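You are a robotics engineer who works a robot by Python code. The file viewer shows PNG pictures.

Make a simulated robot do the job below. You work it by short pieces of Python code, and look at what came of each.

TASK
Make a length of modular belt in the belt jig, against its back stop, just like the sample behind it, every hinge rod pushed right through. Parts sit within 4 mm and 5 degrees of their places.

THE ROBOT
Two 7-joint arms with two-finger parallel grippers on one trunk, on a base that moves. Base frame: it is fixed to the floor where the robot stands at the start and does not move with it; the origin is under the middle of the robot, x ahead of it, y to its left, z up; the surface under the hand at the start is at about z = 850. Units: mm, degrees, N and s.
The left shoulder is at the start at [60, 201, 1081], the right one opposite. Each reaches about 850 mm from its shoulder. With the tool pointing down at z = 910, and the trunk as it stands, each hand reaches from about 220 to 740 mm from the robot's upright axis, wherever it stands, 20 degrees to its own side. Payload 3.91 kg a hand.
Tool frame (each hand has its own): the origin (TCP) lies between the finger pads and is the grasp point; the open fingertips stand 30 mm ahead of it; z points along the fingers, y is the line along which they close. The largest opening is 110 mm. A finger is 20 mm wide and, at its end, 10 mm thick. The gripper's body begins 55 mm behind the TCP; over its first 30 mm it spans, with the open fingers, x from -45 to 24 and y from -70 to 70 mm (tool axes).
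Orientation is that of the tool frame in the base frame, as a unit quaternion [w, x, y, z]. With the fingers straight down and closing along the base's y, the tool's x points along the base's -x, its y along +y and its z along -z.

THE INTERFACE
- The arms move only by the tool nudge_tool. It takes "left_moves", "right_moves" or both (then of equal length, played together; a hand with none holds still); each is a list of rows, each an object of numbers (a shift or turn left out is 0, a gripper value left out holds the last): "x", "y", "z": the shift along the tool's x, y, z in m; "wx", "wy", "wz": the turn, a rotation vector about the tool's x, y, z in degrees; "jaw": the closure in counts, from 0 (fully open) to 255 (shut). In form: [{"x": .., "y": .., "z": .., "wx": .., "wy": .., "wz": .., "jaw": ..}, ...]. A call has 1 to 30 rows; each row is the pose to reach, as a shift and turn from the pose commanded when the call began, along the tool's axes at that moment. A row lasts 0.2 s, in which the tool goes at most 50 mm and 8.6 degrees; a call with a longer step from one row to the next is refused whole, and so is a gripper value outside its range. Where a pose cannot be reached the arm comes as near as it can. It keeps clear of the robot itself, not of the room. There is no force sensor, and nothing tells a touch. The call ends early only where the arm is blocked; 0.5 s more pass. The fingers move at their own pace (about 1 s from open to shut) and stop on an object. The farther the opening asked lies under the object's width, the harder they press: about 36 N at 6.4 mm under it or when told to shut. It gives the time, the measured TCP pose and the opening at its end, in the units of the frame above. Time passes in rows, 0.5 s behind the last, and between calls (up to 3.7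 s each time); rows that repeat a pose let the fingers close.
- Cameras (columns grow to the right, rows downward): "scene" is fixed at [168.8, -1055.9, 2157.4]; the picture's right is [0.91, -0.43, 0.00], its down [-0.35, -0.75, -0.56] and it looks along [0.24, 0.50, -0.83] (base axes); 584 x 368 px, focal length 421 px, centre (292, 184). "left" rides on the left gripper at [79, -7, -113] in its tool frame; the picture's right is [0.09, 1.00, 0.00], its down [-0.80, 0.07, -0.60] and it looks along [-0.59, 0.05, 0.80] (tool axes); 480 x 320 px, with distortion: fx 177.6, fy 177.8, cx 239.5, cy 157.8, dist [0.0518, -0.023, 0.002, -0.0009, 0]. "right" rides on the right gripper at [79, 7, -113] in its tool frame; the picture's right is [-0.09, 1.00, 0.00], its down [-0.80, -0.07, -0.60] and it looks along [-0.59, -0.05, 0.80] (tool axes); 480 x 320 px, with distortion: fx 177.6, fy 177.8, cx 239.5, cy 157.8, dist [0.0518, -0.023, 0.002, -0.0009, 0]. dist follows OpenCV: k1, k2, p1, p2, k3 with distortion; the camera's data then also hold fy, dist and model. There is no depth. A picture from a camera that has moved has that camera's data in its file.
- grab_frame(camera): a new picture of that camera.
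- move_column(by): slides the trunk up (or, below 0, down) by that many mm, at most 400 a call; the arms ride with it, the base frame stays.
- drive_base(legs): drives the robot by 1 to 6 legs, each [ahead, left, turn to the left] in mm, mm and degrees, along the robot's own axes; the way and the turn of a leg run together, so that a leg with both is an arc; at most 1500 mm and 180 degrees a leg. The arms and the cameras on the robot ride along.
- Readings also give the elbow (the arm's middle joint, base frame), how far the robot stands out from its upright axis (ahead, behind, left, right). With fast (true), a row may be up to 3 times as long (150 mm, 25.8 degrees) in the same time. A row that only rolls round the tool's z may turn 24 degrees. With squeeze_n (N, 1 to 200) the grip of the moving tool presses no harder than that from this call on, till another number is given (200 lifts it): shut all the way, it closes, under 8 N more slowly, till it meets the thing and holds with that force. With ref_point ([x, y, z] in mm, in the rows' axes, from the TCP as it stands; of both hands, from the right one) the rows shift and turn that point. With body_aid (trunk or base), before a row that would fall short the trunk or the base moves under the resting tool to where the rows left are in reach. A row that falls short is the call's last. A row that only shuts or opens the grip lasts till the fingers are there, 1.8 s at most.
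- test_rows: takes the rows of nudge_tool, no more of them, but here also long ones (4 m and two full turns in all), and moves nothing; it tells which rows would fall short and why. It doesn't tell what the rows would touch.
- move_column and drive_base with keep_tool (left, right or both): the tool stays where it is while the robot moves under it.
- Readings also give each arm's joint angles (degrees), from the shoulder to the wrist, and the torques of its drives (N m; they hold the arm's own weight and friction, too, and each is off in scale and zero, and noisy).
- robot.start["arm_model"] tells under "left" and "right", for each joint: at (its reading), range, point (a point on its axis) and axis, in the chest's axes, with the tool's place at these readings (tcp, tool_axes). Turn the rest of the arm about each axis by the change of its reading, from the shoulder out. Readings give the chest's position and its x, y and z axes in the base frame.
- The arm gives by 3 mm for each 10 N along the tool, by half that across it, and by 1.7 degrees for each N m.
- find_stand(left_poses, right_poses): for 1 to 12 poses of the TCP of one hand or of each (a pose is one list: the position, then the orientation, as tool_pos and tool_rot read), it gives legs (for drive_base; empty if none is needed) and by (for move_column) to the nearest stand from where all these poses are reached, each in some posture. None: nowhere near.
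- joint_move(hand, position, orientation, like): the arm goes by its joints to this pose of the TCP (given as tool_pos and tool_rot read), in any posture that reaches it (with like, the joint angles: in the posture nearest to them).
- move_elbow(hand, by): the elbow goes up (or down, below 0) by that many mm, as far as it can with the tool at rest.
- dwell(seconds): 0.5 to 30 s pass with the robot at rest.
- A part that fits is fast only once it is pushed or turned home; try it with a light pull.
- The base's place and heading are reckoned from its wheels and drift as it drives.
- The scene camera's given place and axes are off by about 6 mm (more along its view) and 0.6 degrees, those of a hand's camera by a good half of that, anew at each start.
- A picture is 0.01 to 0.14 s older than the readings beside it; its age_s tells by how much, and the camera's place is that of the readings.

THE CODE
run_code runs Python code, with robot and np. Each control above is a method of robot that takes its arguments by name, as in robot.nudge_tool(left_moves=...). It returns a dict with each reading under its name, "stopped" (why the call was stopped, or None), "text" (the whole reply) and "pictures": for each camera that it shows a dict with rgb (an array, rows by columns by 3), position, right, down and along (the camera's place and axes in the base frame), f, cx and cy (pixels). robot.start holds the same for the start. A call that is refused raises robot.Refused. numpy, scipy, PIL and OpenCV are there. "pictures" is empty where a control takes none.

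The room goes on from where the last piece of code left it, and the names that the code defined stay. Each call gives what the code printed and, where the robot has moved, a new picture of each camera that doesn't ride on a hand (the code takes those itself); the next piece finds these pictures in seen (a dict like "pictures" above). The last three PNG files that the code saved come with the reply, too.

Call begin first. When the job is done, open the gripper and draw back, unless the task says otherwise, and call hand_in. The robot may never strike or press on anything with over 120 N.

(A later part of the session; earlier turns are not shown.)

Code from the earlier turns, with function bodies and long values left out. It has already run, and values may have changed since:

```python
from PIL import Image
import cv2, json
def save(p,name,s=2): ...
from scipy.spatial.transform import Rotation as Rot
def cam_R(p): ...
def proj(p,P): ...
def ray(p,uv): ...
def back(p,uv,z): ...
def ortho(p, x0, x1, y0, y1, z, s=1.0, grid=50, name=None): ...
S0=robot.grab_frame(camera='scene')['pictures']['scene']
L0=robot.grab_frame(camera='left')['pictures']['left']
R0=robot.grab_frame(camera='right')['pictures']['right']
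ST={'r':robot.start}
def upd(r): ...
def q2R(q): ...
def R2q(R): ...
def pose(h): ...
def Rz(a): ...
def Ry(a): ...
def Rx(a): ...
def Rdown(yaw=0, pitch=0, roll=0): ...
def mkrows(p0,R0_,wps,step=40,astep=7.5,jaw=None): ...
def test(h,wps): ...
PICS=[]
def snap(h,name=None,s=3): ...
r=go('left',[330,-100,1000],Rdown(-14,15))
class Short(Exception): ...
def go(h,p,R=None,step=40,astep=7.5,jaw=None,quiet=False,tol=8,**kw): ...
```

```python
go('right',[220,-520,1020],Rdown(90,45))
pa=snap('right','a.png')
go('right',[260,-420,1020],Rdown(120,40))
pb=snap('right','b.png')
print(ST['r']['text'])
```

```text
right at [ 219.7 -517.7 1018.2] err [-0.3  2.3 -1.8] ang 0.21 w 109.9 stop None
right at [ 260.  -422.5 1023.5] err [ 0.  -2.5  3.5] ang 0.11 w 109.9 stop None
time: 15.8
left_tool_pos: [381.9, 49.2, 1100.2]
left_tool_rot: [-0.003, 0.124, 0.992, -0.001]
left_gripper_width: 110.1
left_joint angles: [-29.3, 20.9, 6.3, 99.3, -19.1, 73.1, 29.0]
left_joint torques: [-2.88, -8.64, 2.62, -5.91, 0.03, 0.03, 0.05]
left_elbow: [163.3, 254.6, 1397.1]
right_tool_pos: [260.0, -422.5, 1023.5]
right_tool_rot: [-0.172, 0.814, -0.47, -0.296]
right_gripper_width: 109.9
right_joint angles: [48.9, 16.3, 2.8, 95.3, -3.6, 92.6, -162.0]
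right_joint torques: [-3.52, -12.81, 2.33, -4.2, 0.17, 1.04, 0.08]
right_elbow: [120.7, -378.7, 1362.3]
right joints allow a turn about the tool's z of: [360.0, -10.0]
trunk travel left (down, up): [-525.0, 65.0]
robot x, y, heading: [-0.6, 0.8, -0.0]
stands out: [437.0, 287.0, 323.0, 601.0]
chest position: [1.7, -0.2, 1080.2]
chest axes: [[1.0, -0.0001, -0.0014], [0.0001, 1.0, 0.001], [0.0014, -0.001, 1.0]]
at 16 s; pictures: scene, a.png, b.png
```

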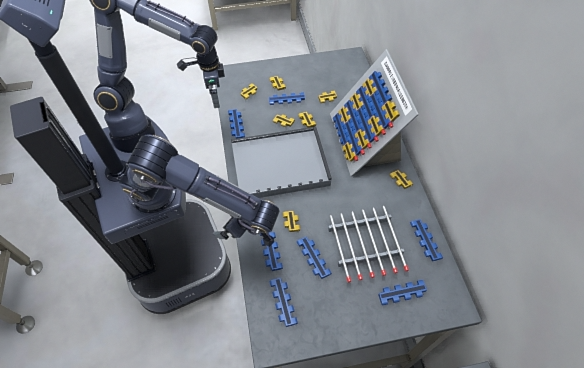

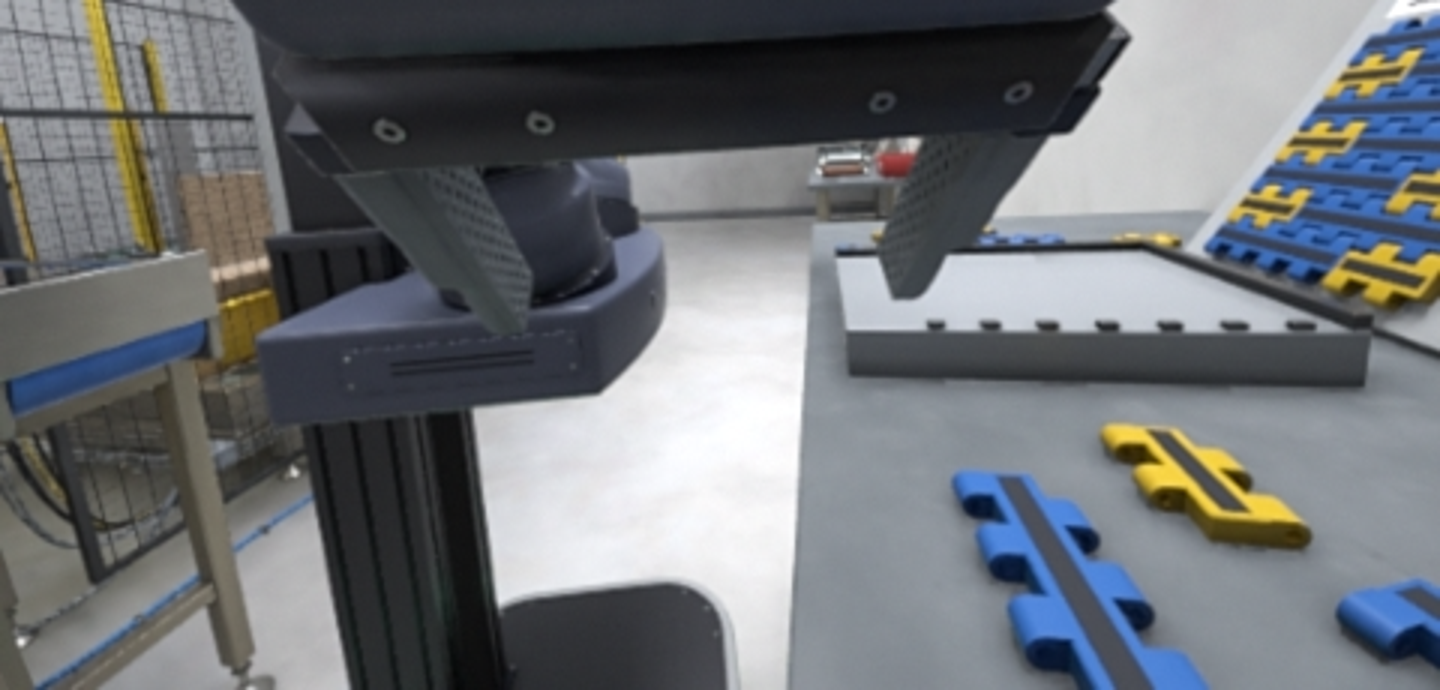

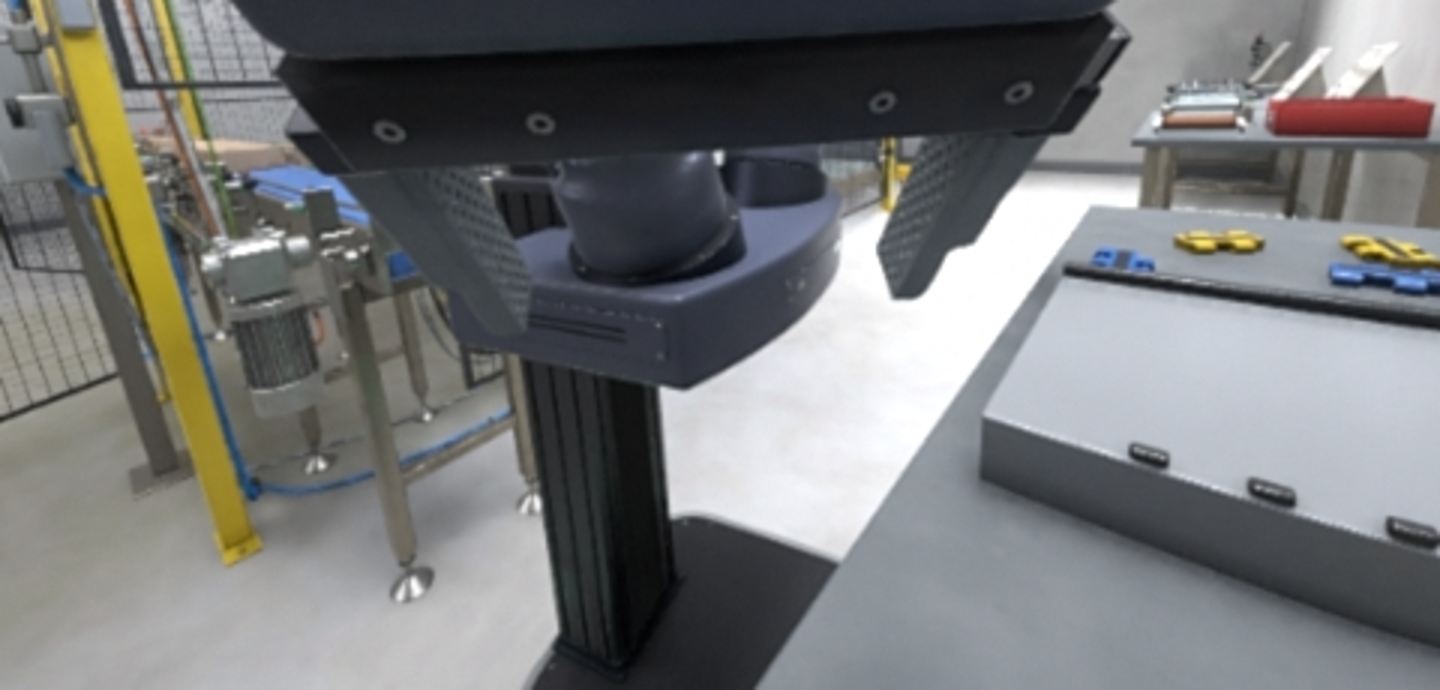

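```python
def D(X,Y,s=3): return [479.5-X/s,229.5-Y/s]
def tri(obs):
    A=np.zeros((3,3)); b=np.zeros(3)
    for p,uv in obs:
        d=ray(p,uv)[0]; M=np.eye(3)-np.outer(d,d); A+=M; b+=M@p['position']
    X=np.linalg.solve(A,b)
    return X.round(1),[ (proj(p,X)-uv).round(1).tolist() for p,uv in obs]
print(tri([(pa,D(600,392)),(pb,D(683,388))]))
print(tri([(pa,D(592,322)),(pb,D(680,303))]))
print(tri([(pa,D(846,331)),(pb,D(982,415)),(PICS[4],D(1113,401))]))
print(tri([(pa,D(849,375)),(pb,D(980,478)),(PICS[4],D(1076,446))]))
print(tri([(pa,D(666,280)),(pb,D(843,230))]))
```

```text
(array([ 127. , -231.4,  838.6]), [[-0.2, -0.3], [0.1, 0.4]])
(array([ 122.4, -218.1,  897.8]), [[0.4, 1.0], [-0.3, -1.2]])
(array([ 325.7, -268. ,  888.7]), [[-0.9, 0.1], [1.3, 0.4], [0.3, -0.4]])
(array([ 326.2, -268.3,  852.6]), [[-0.7, -0.2], [1.3, 0.7], [0.4, 0.3]])
(array([166. , 118.2, 852.7]), [[0.5, 4.0], [-0.0, -4.6]])
at 16 s; pictures: none, as the robot has not moved
```

```python
go('right',[300,-400,1120],Rdown(0,0))
e1=back(PICS[4],[D(160,432),D(700,498),D(1400,555)],852)
print(e1, np.degrees(np.arctan2(e1[-1,0]-e1[0,0],-(e1[-1,1]-e1[0,1]))))
e2=back(R0,np.array([[238,93],[700,172],[1300,275]])/3-.5,852); print(e2)
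e3=back(L0,np.array([[20,42],[600,235],[1122,426]])/3-.5,852); print(e3)
E=np.vstack([e1,e2,e3]); k=np.polyfit(E[:,1],E[:,0],1); print(k,np.degrees(np.arctan(k[0])), (np.polyval(k,E[:,1])-E[:,0]).round(1))
# platform front in the scene picture
S=snap('scene')
ortho(S,-300,500,-500,400,900,1.2,name='o.png');
```

```text
right at [ 300.6 -398.5 1119.5] err [ 0.6  1.5 -0.5] ang 0.41 w 109.9 stop None
[[ 393.49639057  144.11744546  852.        ]
 [ 327.38239011  -93.16224668  852.        ]
 [ 262.70936957 -370.34752137  852.        ]] -14.263554395916577
[[ 165.40152296 -794.38615073  852.        ]
 [ 224.57732162 -542.32732112  852.        ]
 [ 321.37774635 -150.07363528  852.        ]]
[[ 244.38079317 -441.34631151  852.        ]
 [ 335.98717133  -62.01589507  852.        ]
 [ 468.48296751  438.29150875  852.        ]]
[2.46081932e-01 3.56030724e+02] 13.824765902036736 [-2.   5.7  2.2 -4.9 -2.  -2.3  3.   4.8 -4.6]
at 20 s; pictures: scene, o.png
```

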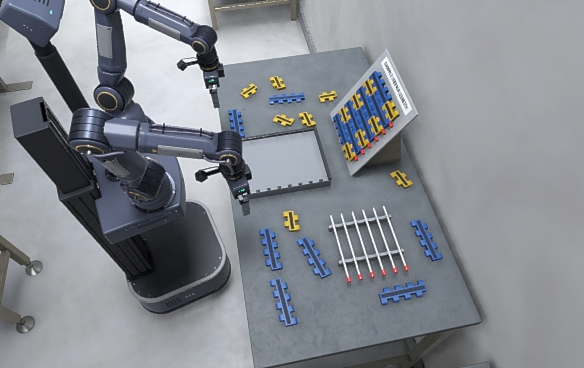

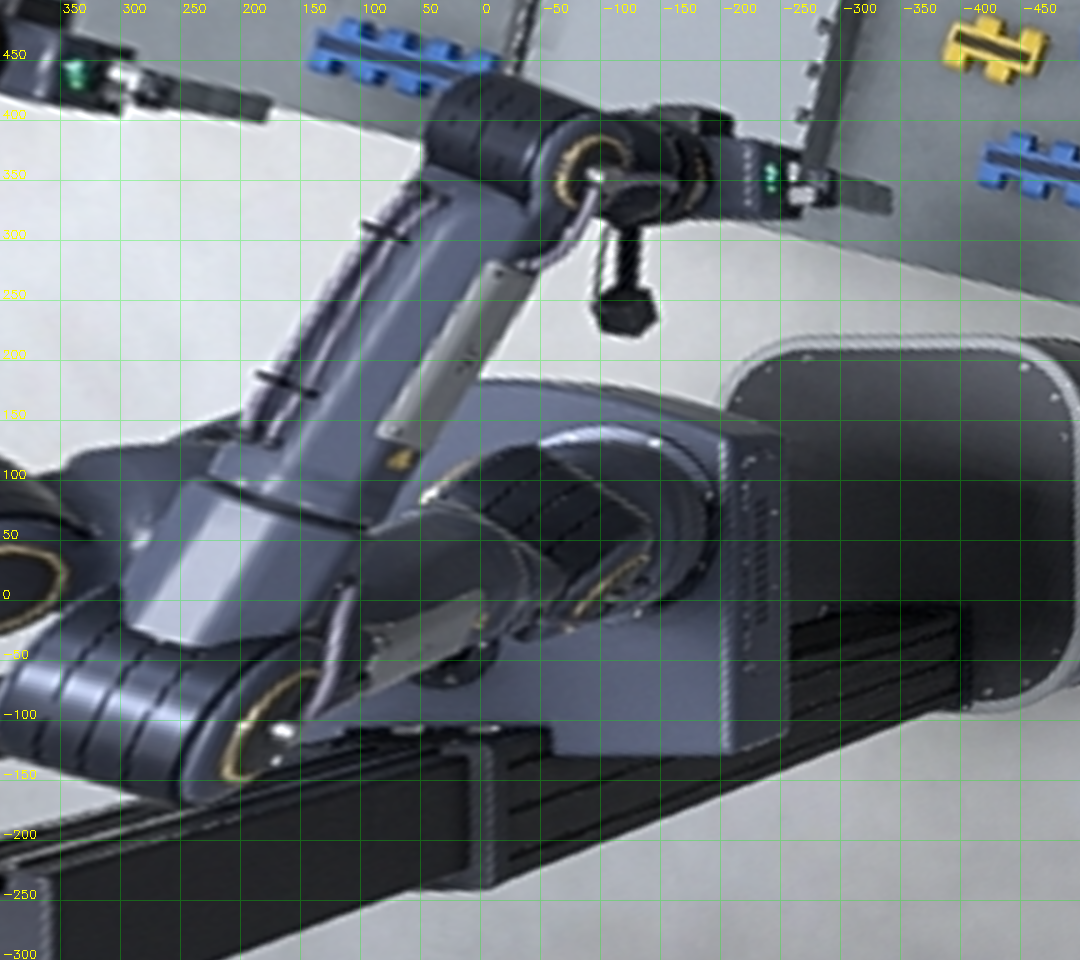

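```python
print(back(S,[[33,267],[25,323]],0))
r=upd(robot.drive_base(legs=[[50,0,0],[0,0,-13.8],[0,-140,0]]))
print(r['text'])
```

```text
[[-725.57563184  355.93023749    0.        ]
 [-796.98398643   57.64391933    0.        ]]
time: 22.6
left_tool_pos: [400.3, -184.4, 1100.1]
left_tool_rot: [-0.002, 0.243, 0.97, 0.0]
left_gripper_width: 110.1
left_joint angles: [-29.3, 20.9, 6.2, 99.2, -19.1, 73.1, 28.9]
left_joint torques: [-2.86, -8.01, 2.56, -6.21, -0.05, 0.09, 0.07]
left_elbow: [237.1, 67.0, 1397.6]
right_tool_pos: [211.2, -598.9, 1119.5]
right_tool_rot: [0.001, 0.121, 0.993, -0.001]
right_gripper_width: 109.9
right_joint angles: [40.0, -9.0, 14.8, 105.7, -16.5, 74.8, -21.9]
right_joint torques: [-2.49, -6.58, 2.37, -5.48, -0.14, 0.0, 0.19]
right_elbow: [-35.8, -418.2, 1408.0]
trunk travel left (down, up): [-525.0, 65.0]
robot x, y, heading: [15.5, -136.9, -13.6]
stands out: [437.0, 287.0, 323.0, 469.0]
chest position: [16.7, -140.2, 1080.2]
chest axes: [[0.9706, -0.2406, -0.0011], [0.2406, 0.9706, 0.001], [0.0009, -0.0013, 1.0]]
at 23 s; pictures: scene
```

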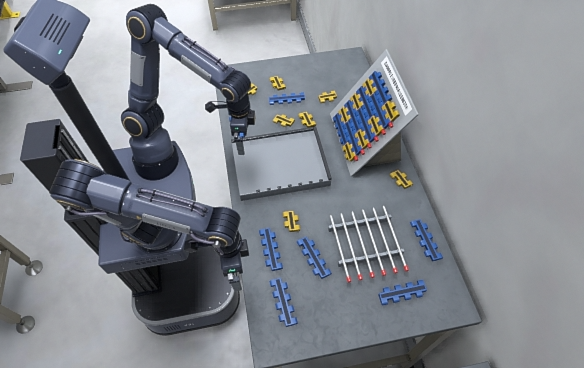

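```python
r=upd(robot.drive_base(legs=[[75,0,0]]))
print(r['text'])
# work frame: table-aligned; all later poses are in it
A0=-13.8; WR=Rz(A0); WO=np.array([0,0,0.])
def toW(p): return WR.T@(np.asarray(p,float)-WO)
def pose(h):
    r=ST['r']; return toW(r[h+'_tool_pos']), WR.T@q2R(r[h+'_tool_rot'])
def picW(p):
    p=dict(p); p['position']=toW(p['position'])
    for k in ['right','down','along']: p[k]=WR.T@p[k]
    return p
def snap(h,name=None,s=3):
    r=robot.grab_frame(camera=h); p=picW(r['pictures'][h])
    if h!='scene':
        p['tp'],p['tR']=pose(h); p['hand']=h
    p['id']=len(PICS); PICS.append(p)
    if name:
        im=Image.fromarray(p['rgb'])
        if h!='scene': im=im.crop((0,0,480,230)).rotate(180)
        im.resize((im.width*s,im.height*s),Image.BICUBIC).save(name)
    return p
S=snap('scene')
print(toW(r['chest position']))
ortho(picW(S0),300,1100,-780,620,862,1.1,name='o.png');
ortho(S,100,600,-500,300,895,1.1,name='o2.png');
```

```text
time: 24.0
left_tool_pos: [474.8, -201.7, 1101.1]
left_tool_rot: [-0.002, 0.242, 0.97, 0.0]
left_gripper_width: 110.1
left_joint angles: [-29.3, 21.0, 6.2, 99.2, -19.1, 73.1, 28.9]
left_joint torques: [-2.82, -8.26, 2.63, -6.27, 0.04, 0.13, 0.05]
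left_elbow: [310.5, 47.7, 1396.2]
right_tool_pos: [287.0, -615.0, 1118.9]
right_tool_rot: [0.0, 0.121, 0.993, -0.001]
right_gripper_width: 109.9
right_joint angles: [40.0, -9.0, 14.9, 105.7, -16.5, 74.8, -21.8]
right_joint torques: [-2.68, -6.93, 2.67, -5.34, -0.22, 0.18, 0.14]
right_elbow: [41.1, -438.2, 1406.6]
trunk travel left (down, up): [-525.0, 65.0]
robot x, y, heading: [89.1, -158.5, -13.5]
stands out: [438.0, 287.0, 323.0, 468.0]
chest position: [91.6, -158.6, 1079.6]
chest axes: [[0.971, -0.2393, -0.0017], [0.2393, 0.971, 0.0007], [0.0015, -0.0011, 1.0]]
[ 126.78730641 -132.17223208 1079.6       ]
at 24 s; pictures: scene, o.png, o2.png
```

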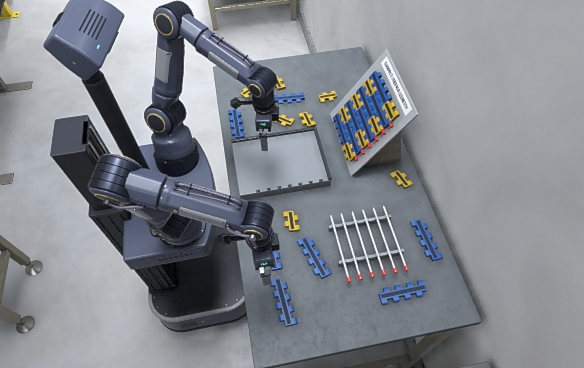

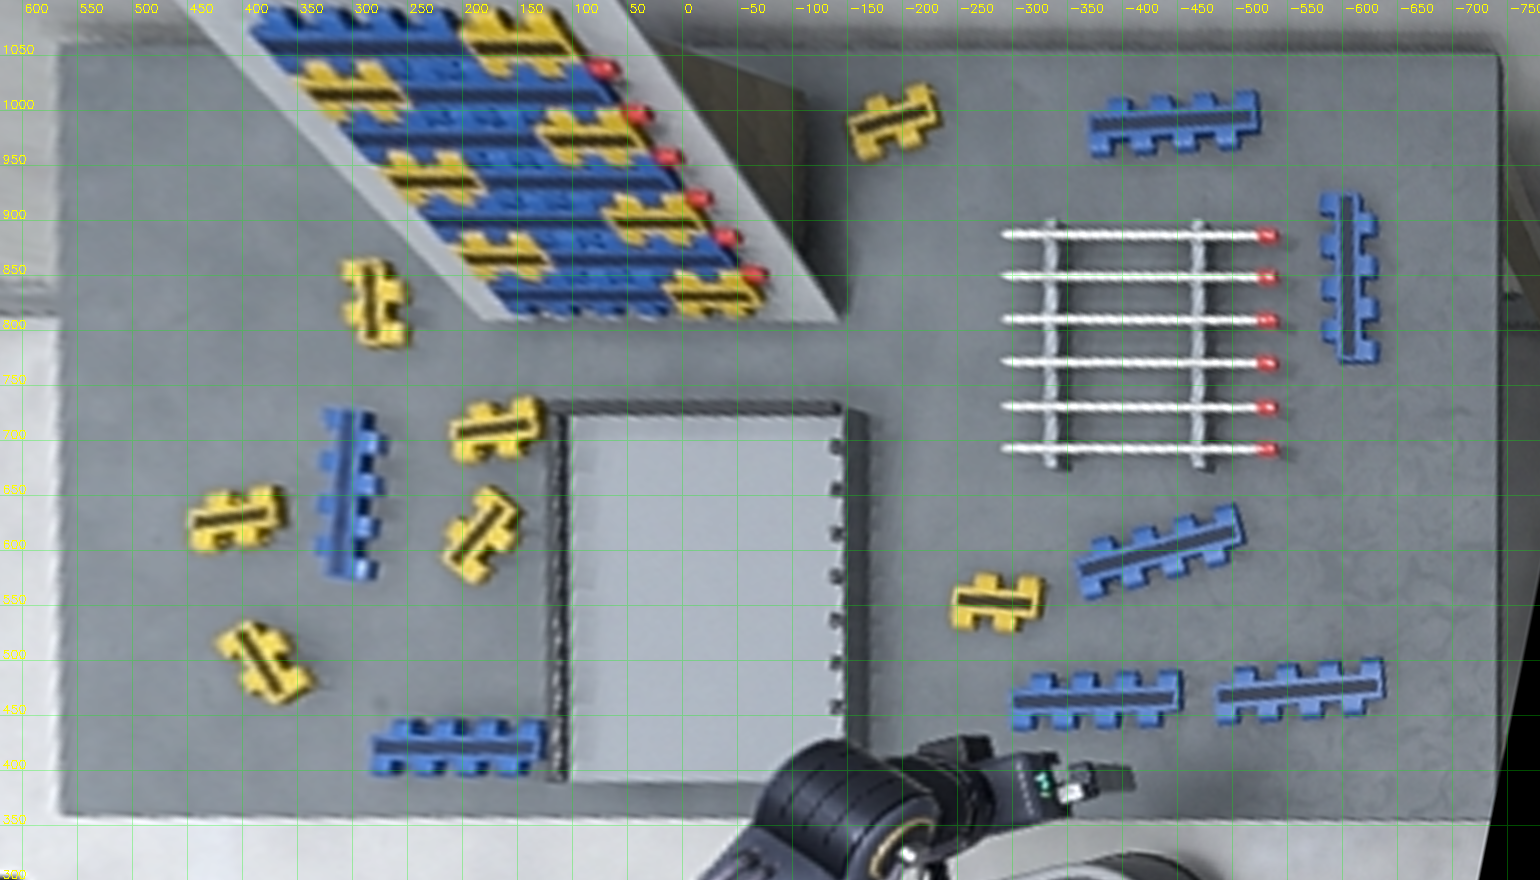

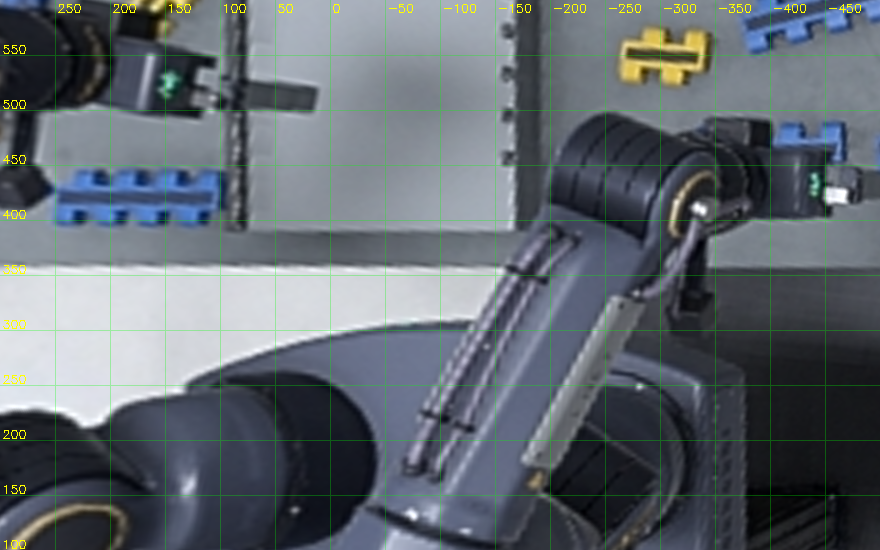

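```python
def reach(h,p,R):
    t=test(h,[(np.asarray(p,float),R)]); return t.startswith('every row is in reach'),t
go('left',[500,200,1080],Rdown(0,0),quiet=True)
CL=[]
for pp,RR in [([520,230,1020],Rdown(0,0)),([470,220,940],Rdown(0,0)),([620,200,950],Rdown(0,0)),([700,220,950],Rdown(0,5)),([680,330,960],Rdown(30,0)),([580,380,950],Rdown(70,0)),([540,330,1000],Rdown(90,10)),([560,260,1000],Rdown(40,-15)),([620,200,980],Rdown(-40,0)),([600,180,960],Rdown(-80,0)),([500,200,1000],Rdown(-80,10)),([540,220,980],Rdown(0,20)),([560,180,1000],Rdown(0,0,20)),([560,280,1000],Rdown(0,0,-20))]:
    ok,t=reach('left',pp,RR)
    if not ok: print('skip',pp,t); continue
    go('left',pp,RR,quiet=True); robot.dwell(seconds=0.5) and None
    upd(robot.dwell(seconds=0.5))
    p=snap('left'); CL.append(p)
    print(p['id'],(p['tR'].T@(p['position']-p['tp'])).round(2), Rot.from_matrix(cam_R(p)@p['tR']).as_rotvec(degrees=True).round(2), (p['tp']-pp).round(1))
def sheet(ps,name,n=3):
    ims=[np.rot90(p['rgb'][:200],2) for p in ps]
    while len(ims)%n: ims.append(ims[0]*0)
    Image.fromarray(np.vstack([np.hstack(ims[i:i+n]) for i in range(0,len(ims),n)])).save(name)
sheet(CL,'a.png')
```

```text
9 [  78.77   -7.51 -113.1 ] [ 29.44  26.97 -81.96] [ 0.2 -0.7  3.5]
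10 [  79.34   -8.09 -112.64] [ 29.56  26.82 -81.99] [2.5 0.5 0.3]
11 [  78.8    -8.43 -113.26] [ 29.43  26.96 -81.68] [-1.6 -0.5 -0.5]
12 [  79.34   -7.2  -112.4 ] [ 29.45  26.8  -81.74] [-1.2 -1.4  1.2]
13 [  78.17   -6.33 -113.4 ] [ 29.51  26.9  -81.77] [-2.8  0.2 -1.2]
14 [  80.78   -6.43 -114.08] [ 29.42  26.97 -82.08] [ 2.3  0.6 -0.2]
15 [  78.96   -7.93 -113.73] [ 29.57  27.04 -81.85] [-2.2  0.2 -2.5]
16 [  79.29   -6.91 -113.37] [ 29.25  26.97 -81.82] [ 2.3 -0.3  0.1]
17 [  78.14   -6.66 -114.12] [ 29.49  26.99 -81.94] [-0.4 -1.3  0.7]
18 [  77.42   -8.07 -113.68] [ 29.56  27.01 -81.8 ] [1.2 2.8 0.4]
19 [  77.37   -6.39 -113.79] [ 29.31  27.09 -81.89] [-0.2 -1.2 -0.1]
20 [  78.72   -7.46 -113.29] [ 29.36  26.86 -81.79] [ 0.  -0.1  0.6]
21 [  80.08   -7.18 -111.55] [ 29.61  27.12 -81.66] [-0.3 -1.3 -1. ]
22 [  77.43   -9.06 -113.05] [ 29.54  26.86 -81.78] [-1.4  2.3 -0.8]
at 63 s; pictures: scene, a.png
```

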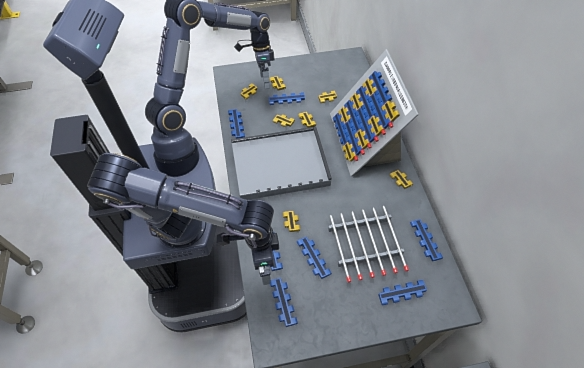

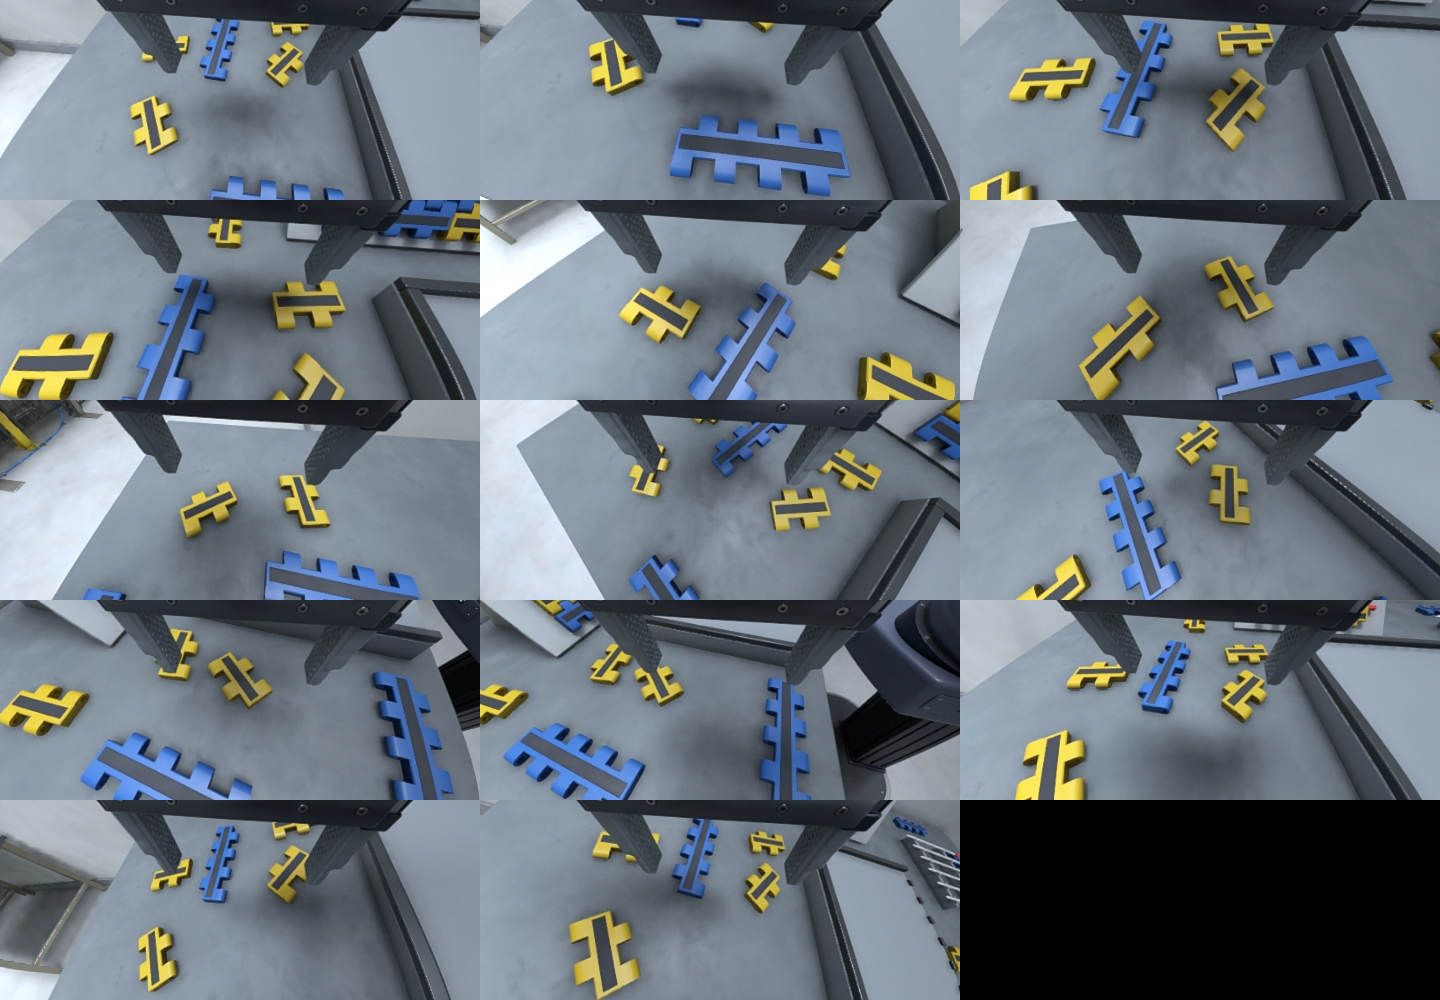

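```python
ortho(CL[1],360,460,100,290,866,7,grid=10,name='a.png');
ortho(CL[2],550,740,110,330,866,5,grid=10,name='b.png');
```

```text
at 63 s; pictures: a.png, b.png
```

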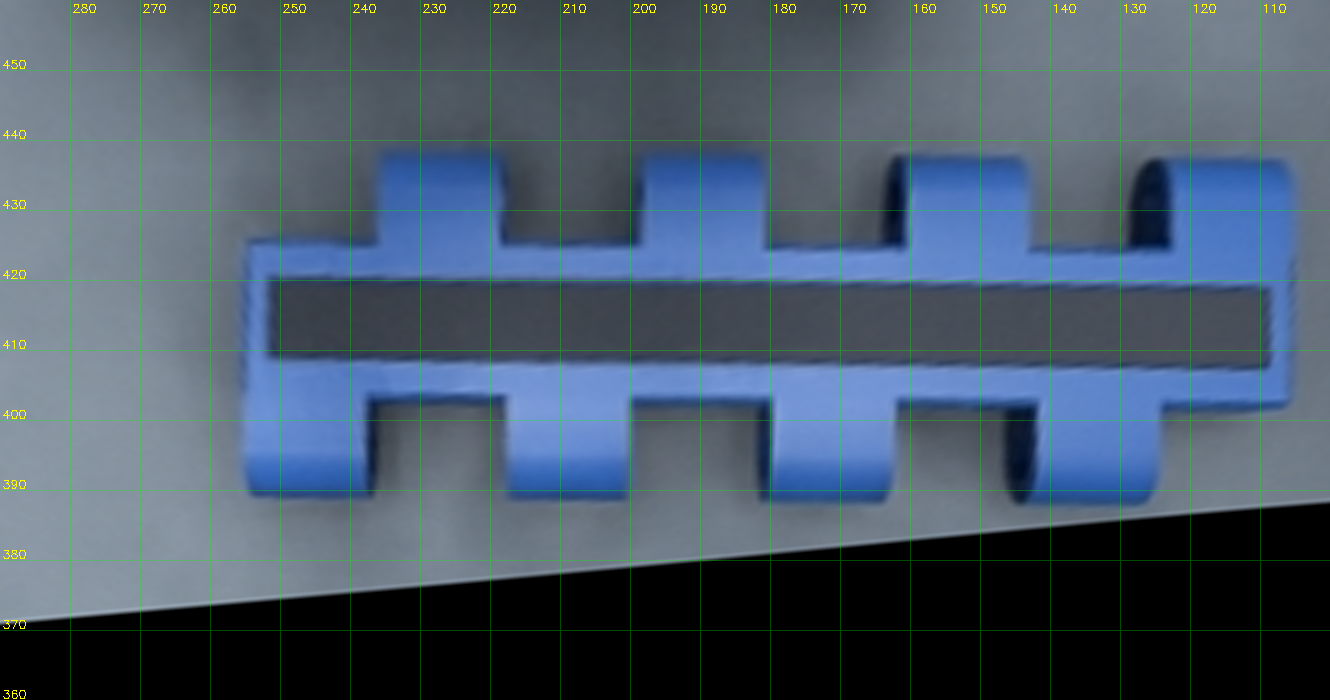

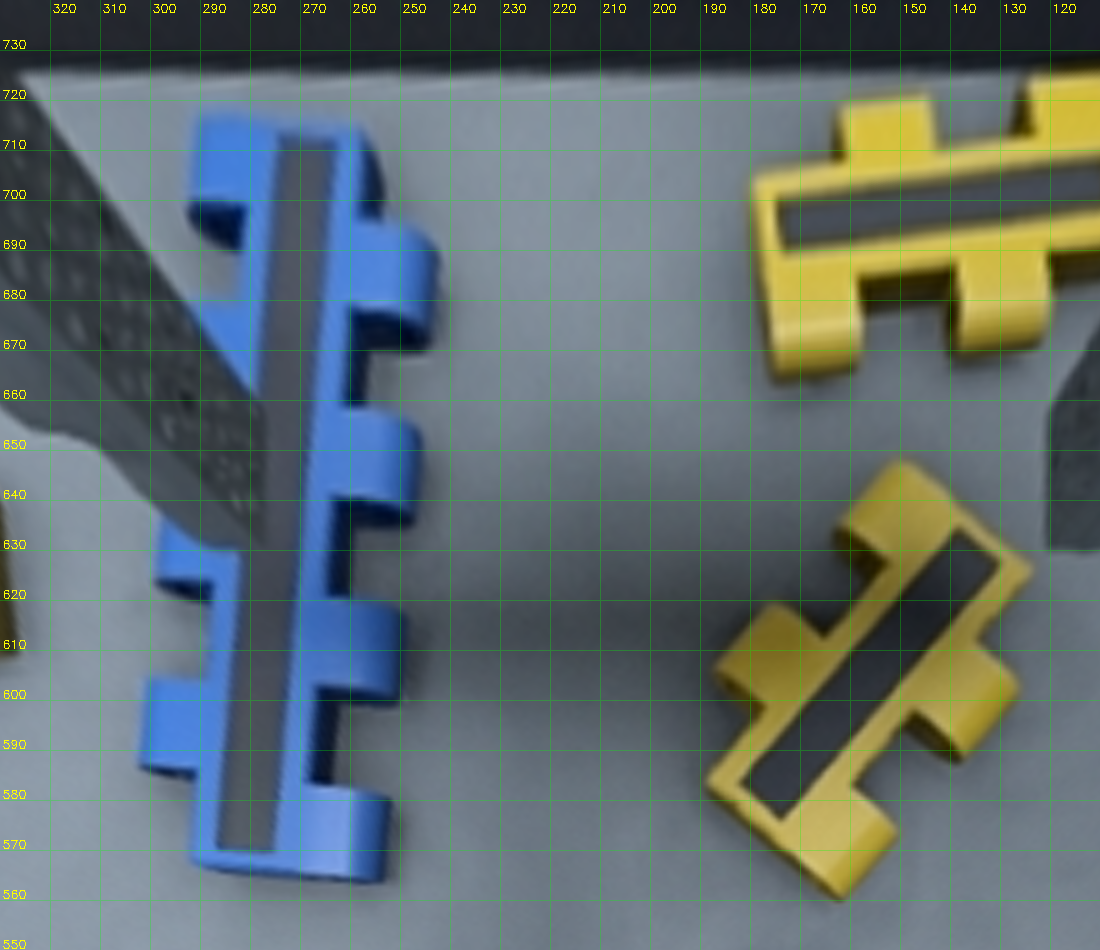

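```python
go('left',[480,230,1080],Rdown(0,0),quiet=True)
go('right',[480,-420,1060],Rdown(0,0),quiet=True)
CR=[]
for pp,RR in [([540,-430,1020],Rdown(0,0)),([510,-400,950],Rdown(0,0)),([600,-340,950],Rdown(0,0)),([560,-540,960],Rdown(0,5)),([560,-500,960],Rdown(30,0)),([540,-400,960],Rdown(70,0)),([520,-460,1000],Rdown(90,10)),([600,-420,1010],Rdown(40,-15)),([580,-450,980],Rdown(-40,0)),([540,-480,960],Rdown(-80,0)),([500,-400,1000],Rdown(-80,10)),([500,-430,980],Rdown(0,20)),([560,-480,1000],Rdown(0,0,20)),([560,-380,1000],Rdown(0,0,-20))]:
    ok,t=reach('right',pp,RR)
    if not ok: print('skip',pp,t); continue
    go('right',pp,RR,quiet=True)
    upd(robot.dwell(seconds=0.5))
    p=snap('right'); CR.append(p)
    print(p['id'],(p['tR'].T@(p['position']-p['tp'])).round(2), Rot.from_matrix(cam_R(p)@p['tR']).as_rotvec(degrees=True).round(2), (p['tp']-pp).round(1))
sheet(CR,'a.png')
```

```text
23 [  79.      8.73 -112.01] [ 27.65  30.21 -91.51] [-1.2  1.5  0.1]
24 [  78.51    7.98 -112.9 ] [ 27.55  30.28 -91.53] [ 1.1 -0.   1.3]
25 [  79.35    7.41 -112.6 ] [ 27.66  30.16 -91.33] [-0.9  0.4 -4.3]
26 [  78.82    8.89 -111.51] [ 27.5   30.17 -91.39] [ 0.8 -1.3  4.2]
27 [  78.73    7.58 -114.88] [ 27.57  30.2  -91.4 ] [-2.   0.5 -0.6]
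28 [  78.81    7.17 -113.15] [ 27.64  30.12 -91.32] [ 1.   0.4 -2.8]
29 [  77.42    8.12 -112.67] [ 27.57  30.07 -91.65] [ 1.6 -0.8  1.5]
30 [  76.77    6.05 -114.07] [ 27.53  30.09 -91.48] [-3.4  2.4  1.1]
31 [  79.01    6.88 -114.55] [ 27.59  30.13 -91.52] [ 1.8 -1.1 -1.2]
32 [  78.49    8.27 -111.93] [ 27.86  30.24 -91.59] [-0.9  0.7  2.3]
33 [  80.06    6.9  -112.88] [ 27.65  30.11 -91.6 ] [-1.2  0.1 -1.6]
34 [  80.1     7.12 -112.58] [ 27.62  30.17 -91.47] [ 4.   0.6 -0.1]
35 [  78.93    8.07 -111.69] [ 27.48  30.05 -91.51] [ 1.1 -0.   0. ]
36 [  78.3     6.3  -113.05] [ 27.52  30.24 -91.49] [-0.6 -0.6 -0.9]
at 95 s; pictures: scene, a.png
```

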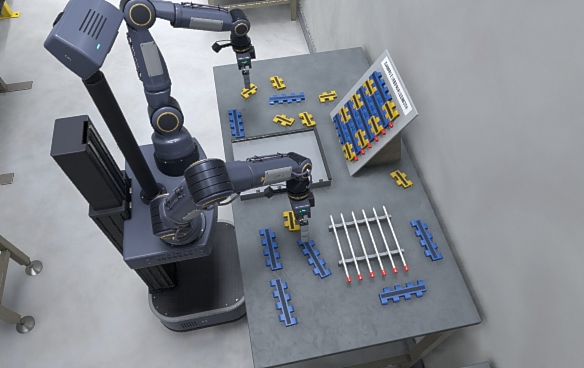

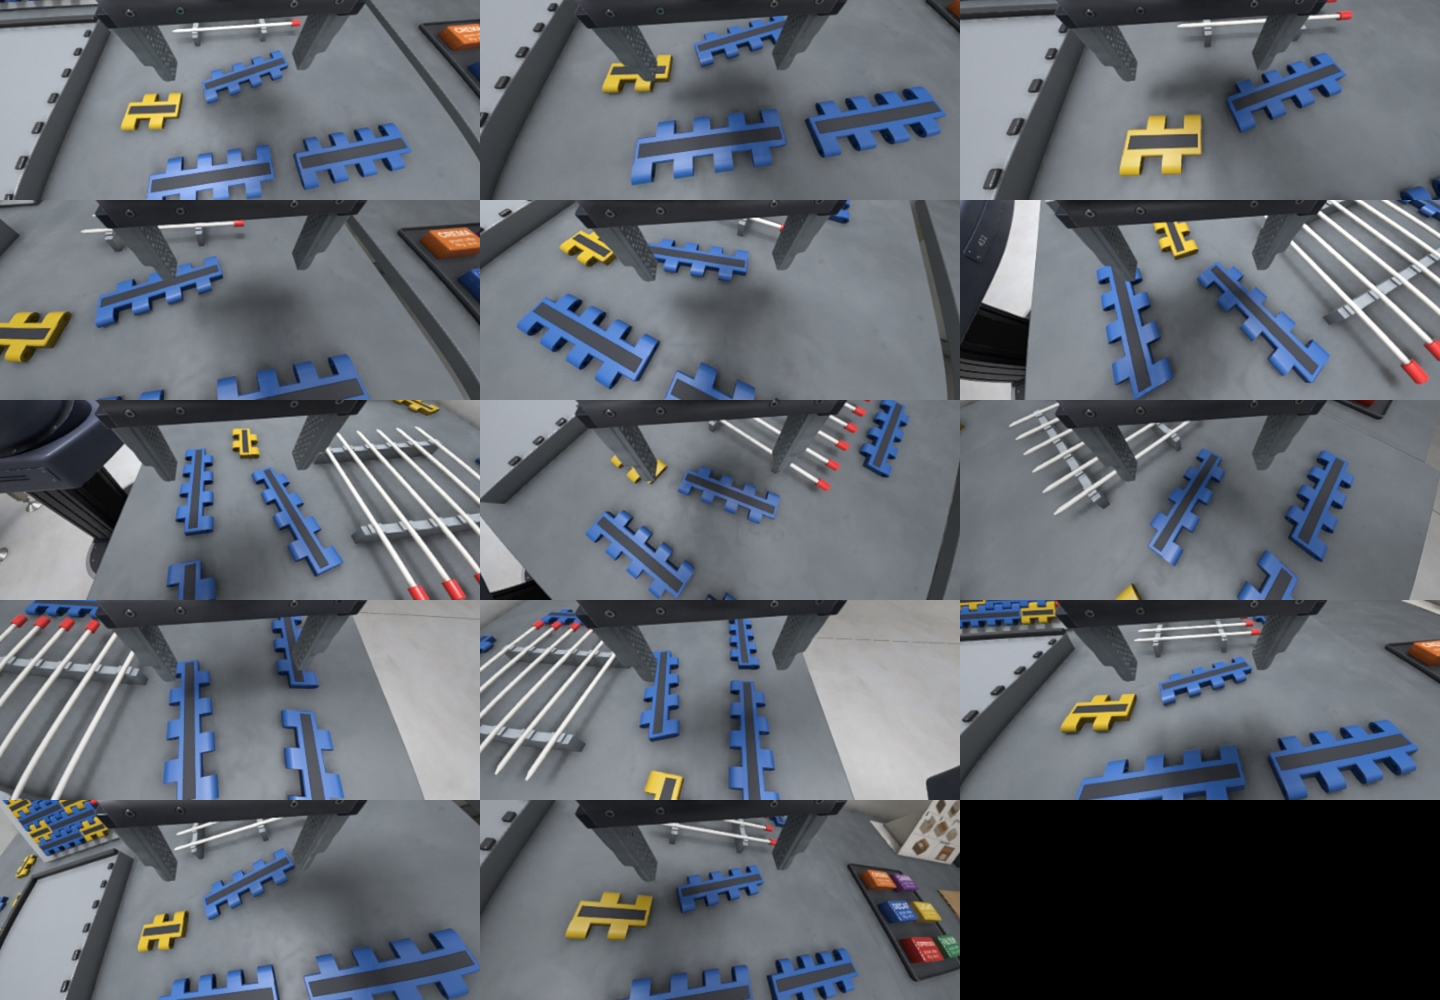

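```python
from scipy.optimize import least_squares
from scipy.ndimage import map_coordinates, gaussian_filter
def mkmask(polys):
    m=np.ones((320,480),np.uint8); m[225:]=0
    for P in polys: cv2.fillPoly(m,[np.array([D(*q) for q in P]).round().astype(np.int32)],0)
    return cv2.erode(m,np.ones((5,5),np.uint8))
BODY={'left':[(230,-30),(280,85),(325,128),(1160,186),(1205,140),(1258,75),(1258,-30)],'right':[(235,-30),(275,65),(283,137),(335,178),(1075,134),(1132,35),(1120,-30)]}
FING={'left':[[(330,125),(490,135),(548,255),(530,310),(498,308),(435,255)],[(975,165),(912,272),(920,343),(960,345),(1030,298),(1150,180)]],
      'right':[[(335,175),(470,165),(533,280),(527,330),(500,335),(430,280)],[(920,135),(877,250),(893,298),(920,298),(980,245),(1040,135)]]}
MASK={h:mkmask([BODY[h]]+FING[h]) for h in BODY}
MASKB={h:mkmask([BODY[h]]) for h in BODY}
G=dict(z=866.,hw=5.7,B=71.5,Y=34.)
def mod_pts(m,ab,z):
    ab=np.asarray(ab,float); c,s=np.cos(np.radians(m[2])),np.sin(np.radians(m[2]))
    return np.stack([m[0]+ab[...,1]*c-ab[...,0]*s, m[1]+ab[...,1]*s+ab[...,0]*c, np.full(ab.shape[:-1],z)],-1)
def to_mod(m,P):
    c,s=np.cos(np.radians(m[2])),np.sin(np.radians(m[2])); du=P[...,0]-m[0]; dv=P[...,1]-m[1]
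    return np.stack([-du*s+dv*c,du*c+dv*s],-1)
def chans(p):
    if 'ch' not in p:
        f=p['rgb'].astype(np.float32); R_,G_,B_=f[...,0],f[...,1],f[...,2]; sm=R_+G_+B_+30
        p['ch']={'Y':(R_+G_)/2,'B':(G_+B_)/2,'cY':((R_+G_)/2-B_)/sm*3,'cB':(B_-R_)/sm*3}
    return p['ch']
def samp(im,uv): return map_coordinates(im,[uv[...,1],uv[...,0]],order=1,cval=0)
def getmask(p): return p.get('mask',MASK.get(p.get('hand'),None))
def coarse(p,t,m,z,rng=8,arng=4):
    ch=chans(p); hl=G[t]; hw=G['hw']; mk=getmask(p)
    a=np.linspace(-hl+2,hl-2,24)
    ins=np.array([(x,b) for x in a for b in (-3.5,0,3.5)]+[(sg*(hl-1.5),b) for sg in(-1,1) for b in np.linspace(-3.5,3.5,10)])
    out=np.array([(x,b) for x in a for b in (-8,8)]+[(sg*(hl+1.7),b) for sg in(-1,1) for b in np.linspace(-7,7,12)])
    col=np.clip(ch['c'+t],0,.6); best=(-9,None)
    du=np.arange(-rng,rng+.1,1.); DU,DV=np.meshgrid(du,du); off=np.stack([DU.ravel(),DV.ravel(),0*DU.ravel()],-1)[:,None]
    for da in np.arange(-arng,arng+.1,1.):
        mm=(m[0],m[1],m[2]+da)
        ui=proj(p,mod_pts(mm,ins,z)[None]+off); uo=proj(p,mod_pts(mm,out,z)[None]+off)
        wi=samp(mk.astype(np.float32),ui); wo=samp(mk.astype(np.float32),uo)
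        sc=((samp(col,uo)-.3)*wo).mean(1)-((samp(col,ui)-.3)*wi).mean(1)
        i=sc.argmax()
        if sc[i]>best[0]: best=(sc[i],np.array([m[0]+off[i,0,0],m[1]+off[i,0,1],mm[2]]))
    return best
def edges(p,t,m,z,w=2.2):
    ch=chans(p); hl=G[t]; hw=G['hw']; mk=getmask(p)
    a=np.arange(-hl+3,hl-2.9,2.); b=np.linspace(-3.6,3.6,7)
    base=np.array([(x,hw) for x in a]+[(x,-hw) for x in a]+[(hl,y) for y in b]+[(-hl,y) for y in b])
    nrm=np.array([(0,1)]*len(a)+[(0,-1)]*len(a)+[(1,0)]*7+[(-1,0)]*7,float); eid=np.array([0]*len(a)+[1]*len(a)+[2]*7+[3]*7)
    ts=np.arange(-w,w+.01,.1)
    uv=proj(p,mod_pts(m,base[:,None]+nrm[:,None]*ts[None,:,None],z))
    ok=(samp(mk.astype(np.float32),uv)>.99).all(1)&(uv[...,0]>2).all(1)&(uv[...,0]<477).all(1)&(uv[...,1]>2).all(1)
    if 'co'+t not in ch:
        from scipy.ndimage import spline_filter
        ch['co'+t]=spline_filter(ch[t],3)
    pr=map_coordinates(ch['co'+t],[uv[...,1],uv[...,0]],order=3,prefilter=False,mode='nearest')
    g=np.gradient(gaussian_filter(pr,(0,3),mode='nearest'),axis=1); i=g.argmax(1)
    ok&=(i>1)&(i<len(ts)-2)&((pr[:,-8:].max(1)-pr[:,:8].min(1))>18)
    co=samp(ch['c'+t],proj(p,mod_pts(m,base+nrm*2.0,z))); ci=samp(ch['c'+t],proj(p,mod_pts(m,base-nrm*3,z)))
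    ok&=(co-ci>.15)&(co>.25)
    gw=np.clip(g-.6*g.max(1,keepdims=True),0,None); tt=(gw*ts).sum(1)/(gw.sum(1)+1e-9)
    uvp=proj(p,mod_pts(m,base+nrm*tt[:,None],z))
    return uvp[ok],eid[ok]
def eres(p,t,m,z,uv,eid,Gd=None):
    Gd=Gd or G
    ab=to_mod(m,back(p,uv,z).reshape(-1,3))
    return np.where(eid==0,ab[:,1]-Gd['hw'],np.where(eid==1,-ab[:,1]-Gd['hw'],np.where(eid==2,ab[:,0]-Gd[t],-ab[:,0]-Gd[t])))
def fit_mod(p,t,m,z,rng=8,arng=4):
    sc=1
    if rng:
        sc,m=coarse(p,t,m,z,rng,arng)
    m=np.array(m,float)
    for it in range(3):
        uv,eid=edges(p,t,m,z)
        n=np.bincount(eid,minlength=4)
        if min(n[:2])<8: return None
        m0=m.copy()
        f=lambda x:np.r_[eres(p,t,x,z,uv,eid),(x-m0)*.01]
        m=least_squares(f,m,loss='soft_l1',f_scale=.3).x
    r=eres(p,t,m,z,uv,eid)
    return dict(m=m,uv=uv,eid=eid,n=n,rms=float(np.sqrt(np.median(r**2))*1.48),sc=sc,t=t,ends=[float(np.median(r[eid==k])) if n[k] else np.nan for k in range(4)])
MODS={'B1':(414,180.5,.5),'B2':(641,274.5,85.),'Y1':(700,140,-9),'Y2':(604,156,-47),'Y3':(620,378,-9),'Y4':(490,350,55),'Y5':(818,248,96),
      'B3':(456,-398,-1.5),'B4':(464,-578,-3.5),'B5':(590,-455,-14),'Y6':(546,-310,3),'B6':(840,-622,90),'B7':(980,-465,-2),'Y7':(982,-215,-18)}
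for k in MODS: MODS[k]=np.array(MODS[k],float)
# sign check of yaw by drawing
im=ortho(picW(S0),300,1100,-780,620,862,1.0,grid=0)
for k,m in MODS.items():
    P=mod_pts(m,[(G[k[0]],0),(-G[k[0]],0)],0); cv2.line(im,(int(620-P[0,1]),int(1100-P[0,0])),(int(620-P[1,1]),int(1100-P[1,0])),(255,0,0),2)
Image.fromarray(im).save('a.png')
```

```text
at 95 s; pictures: a.png
```

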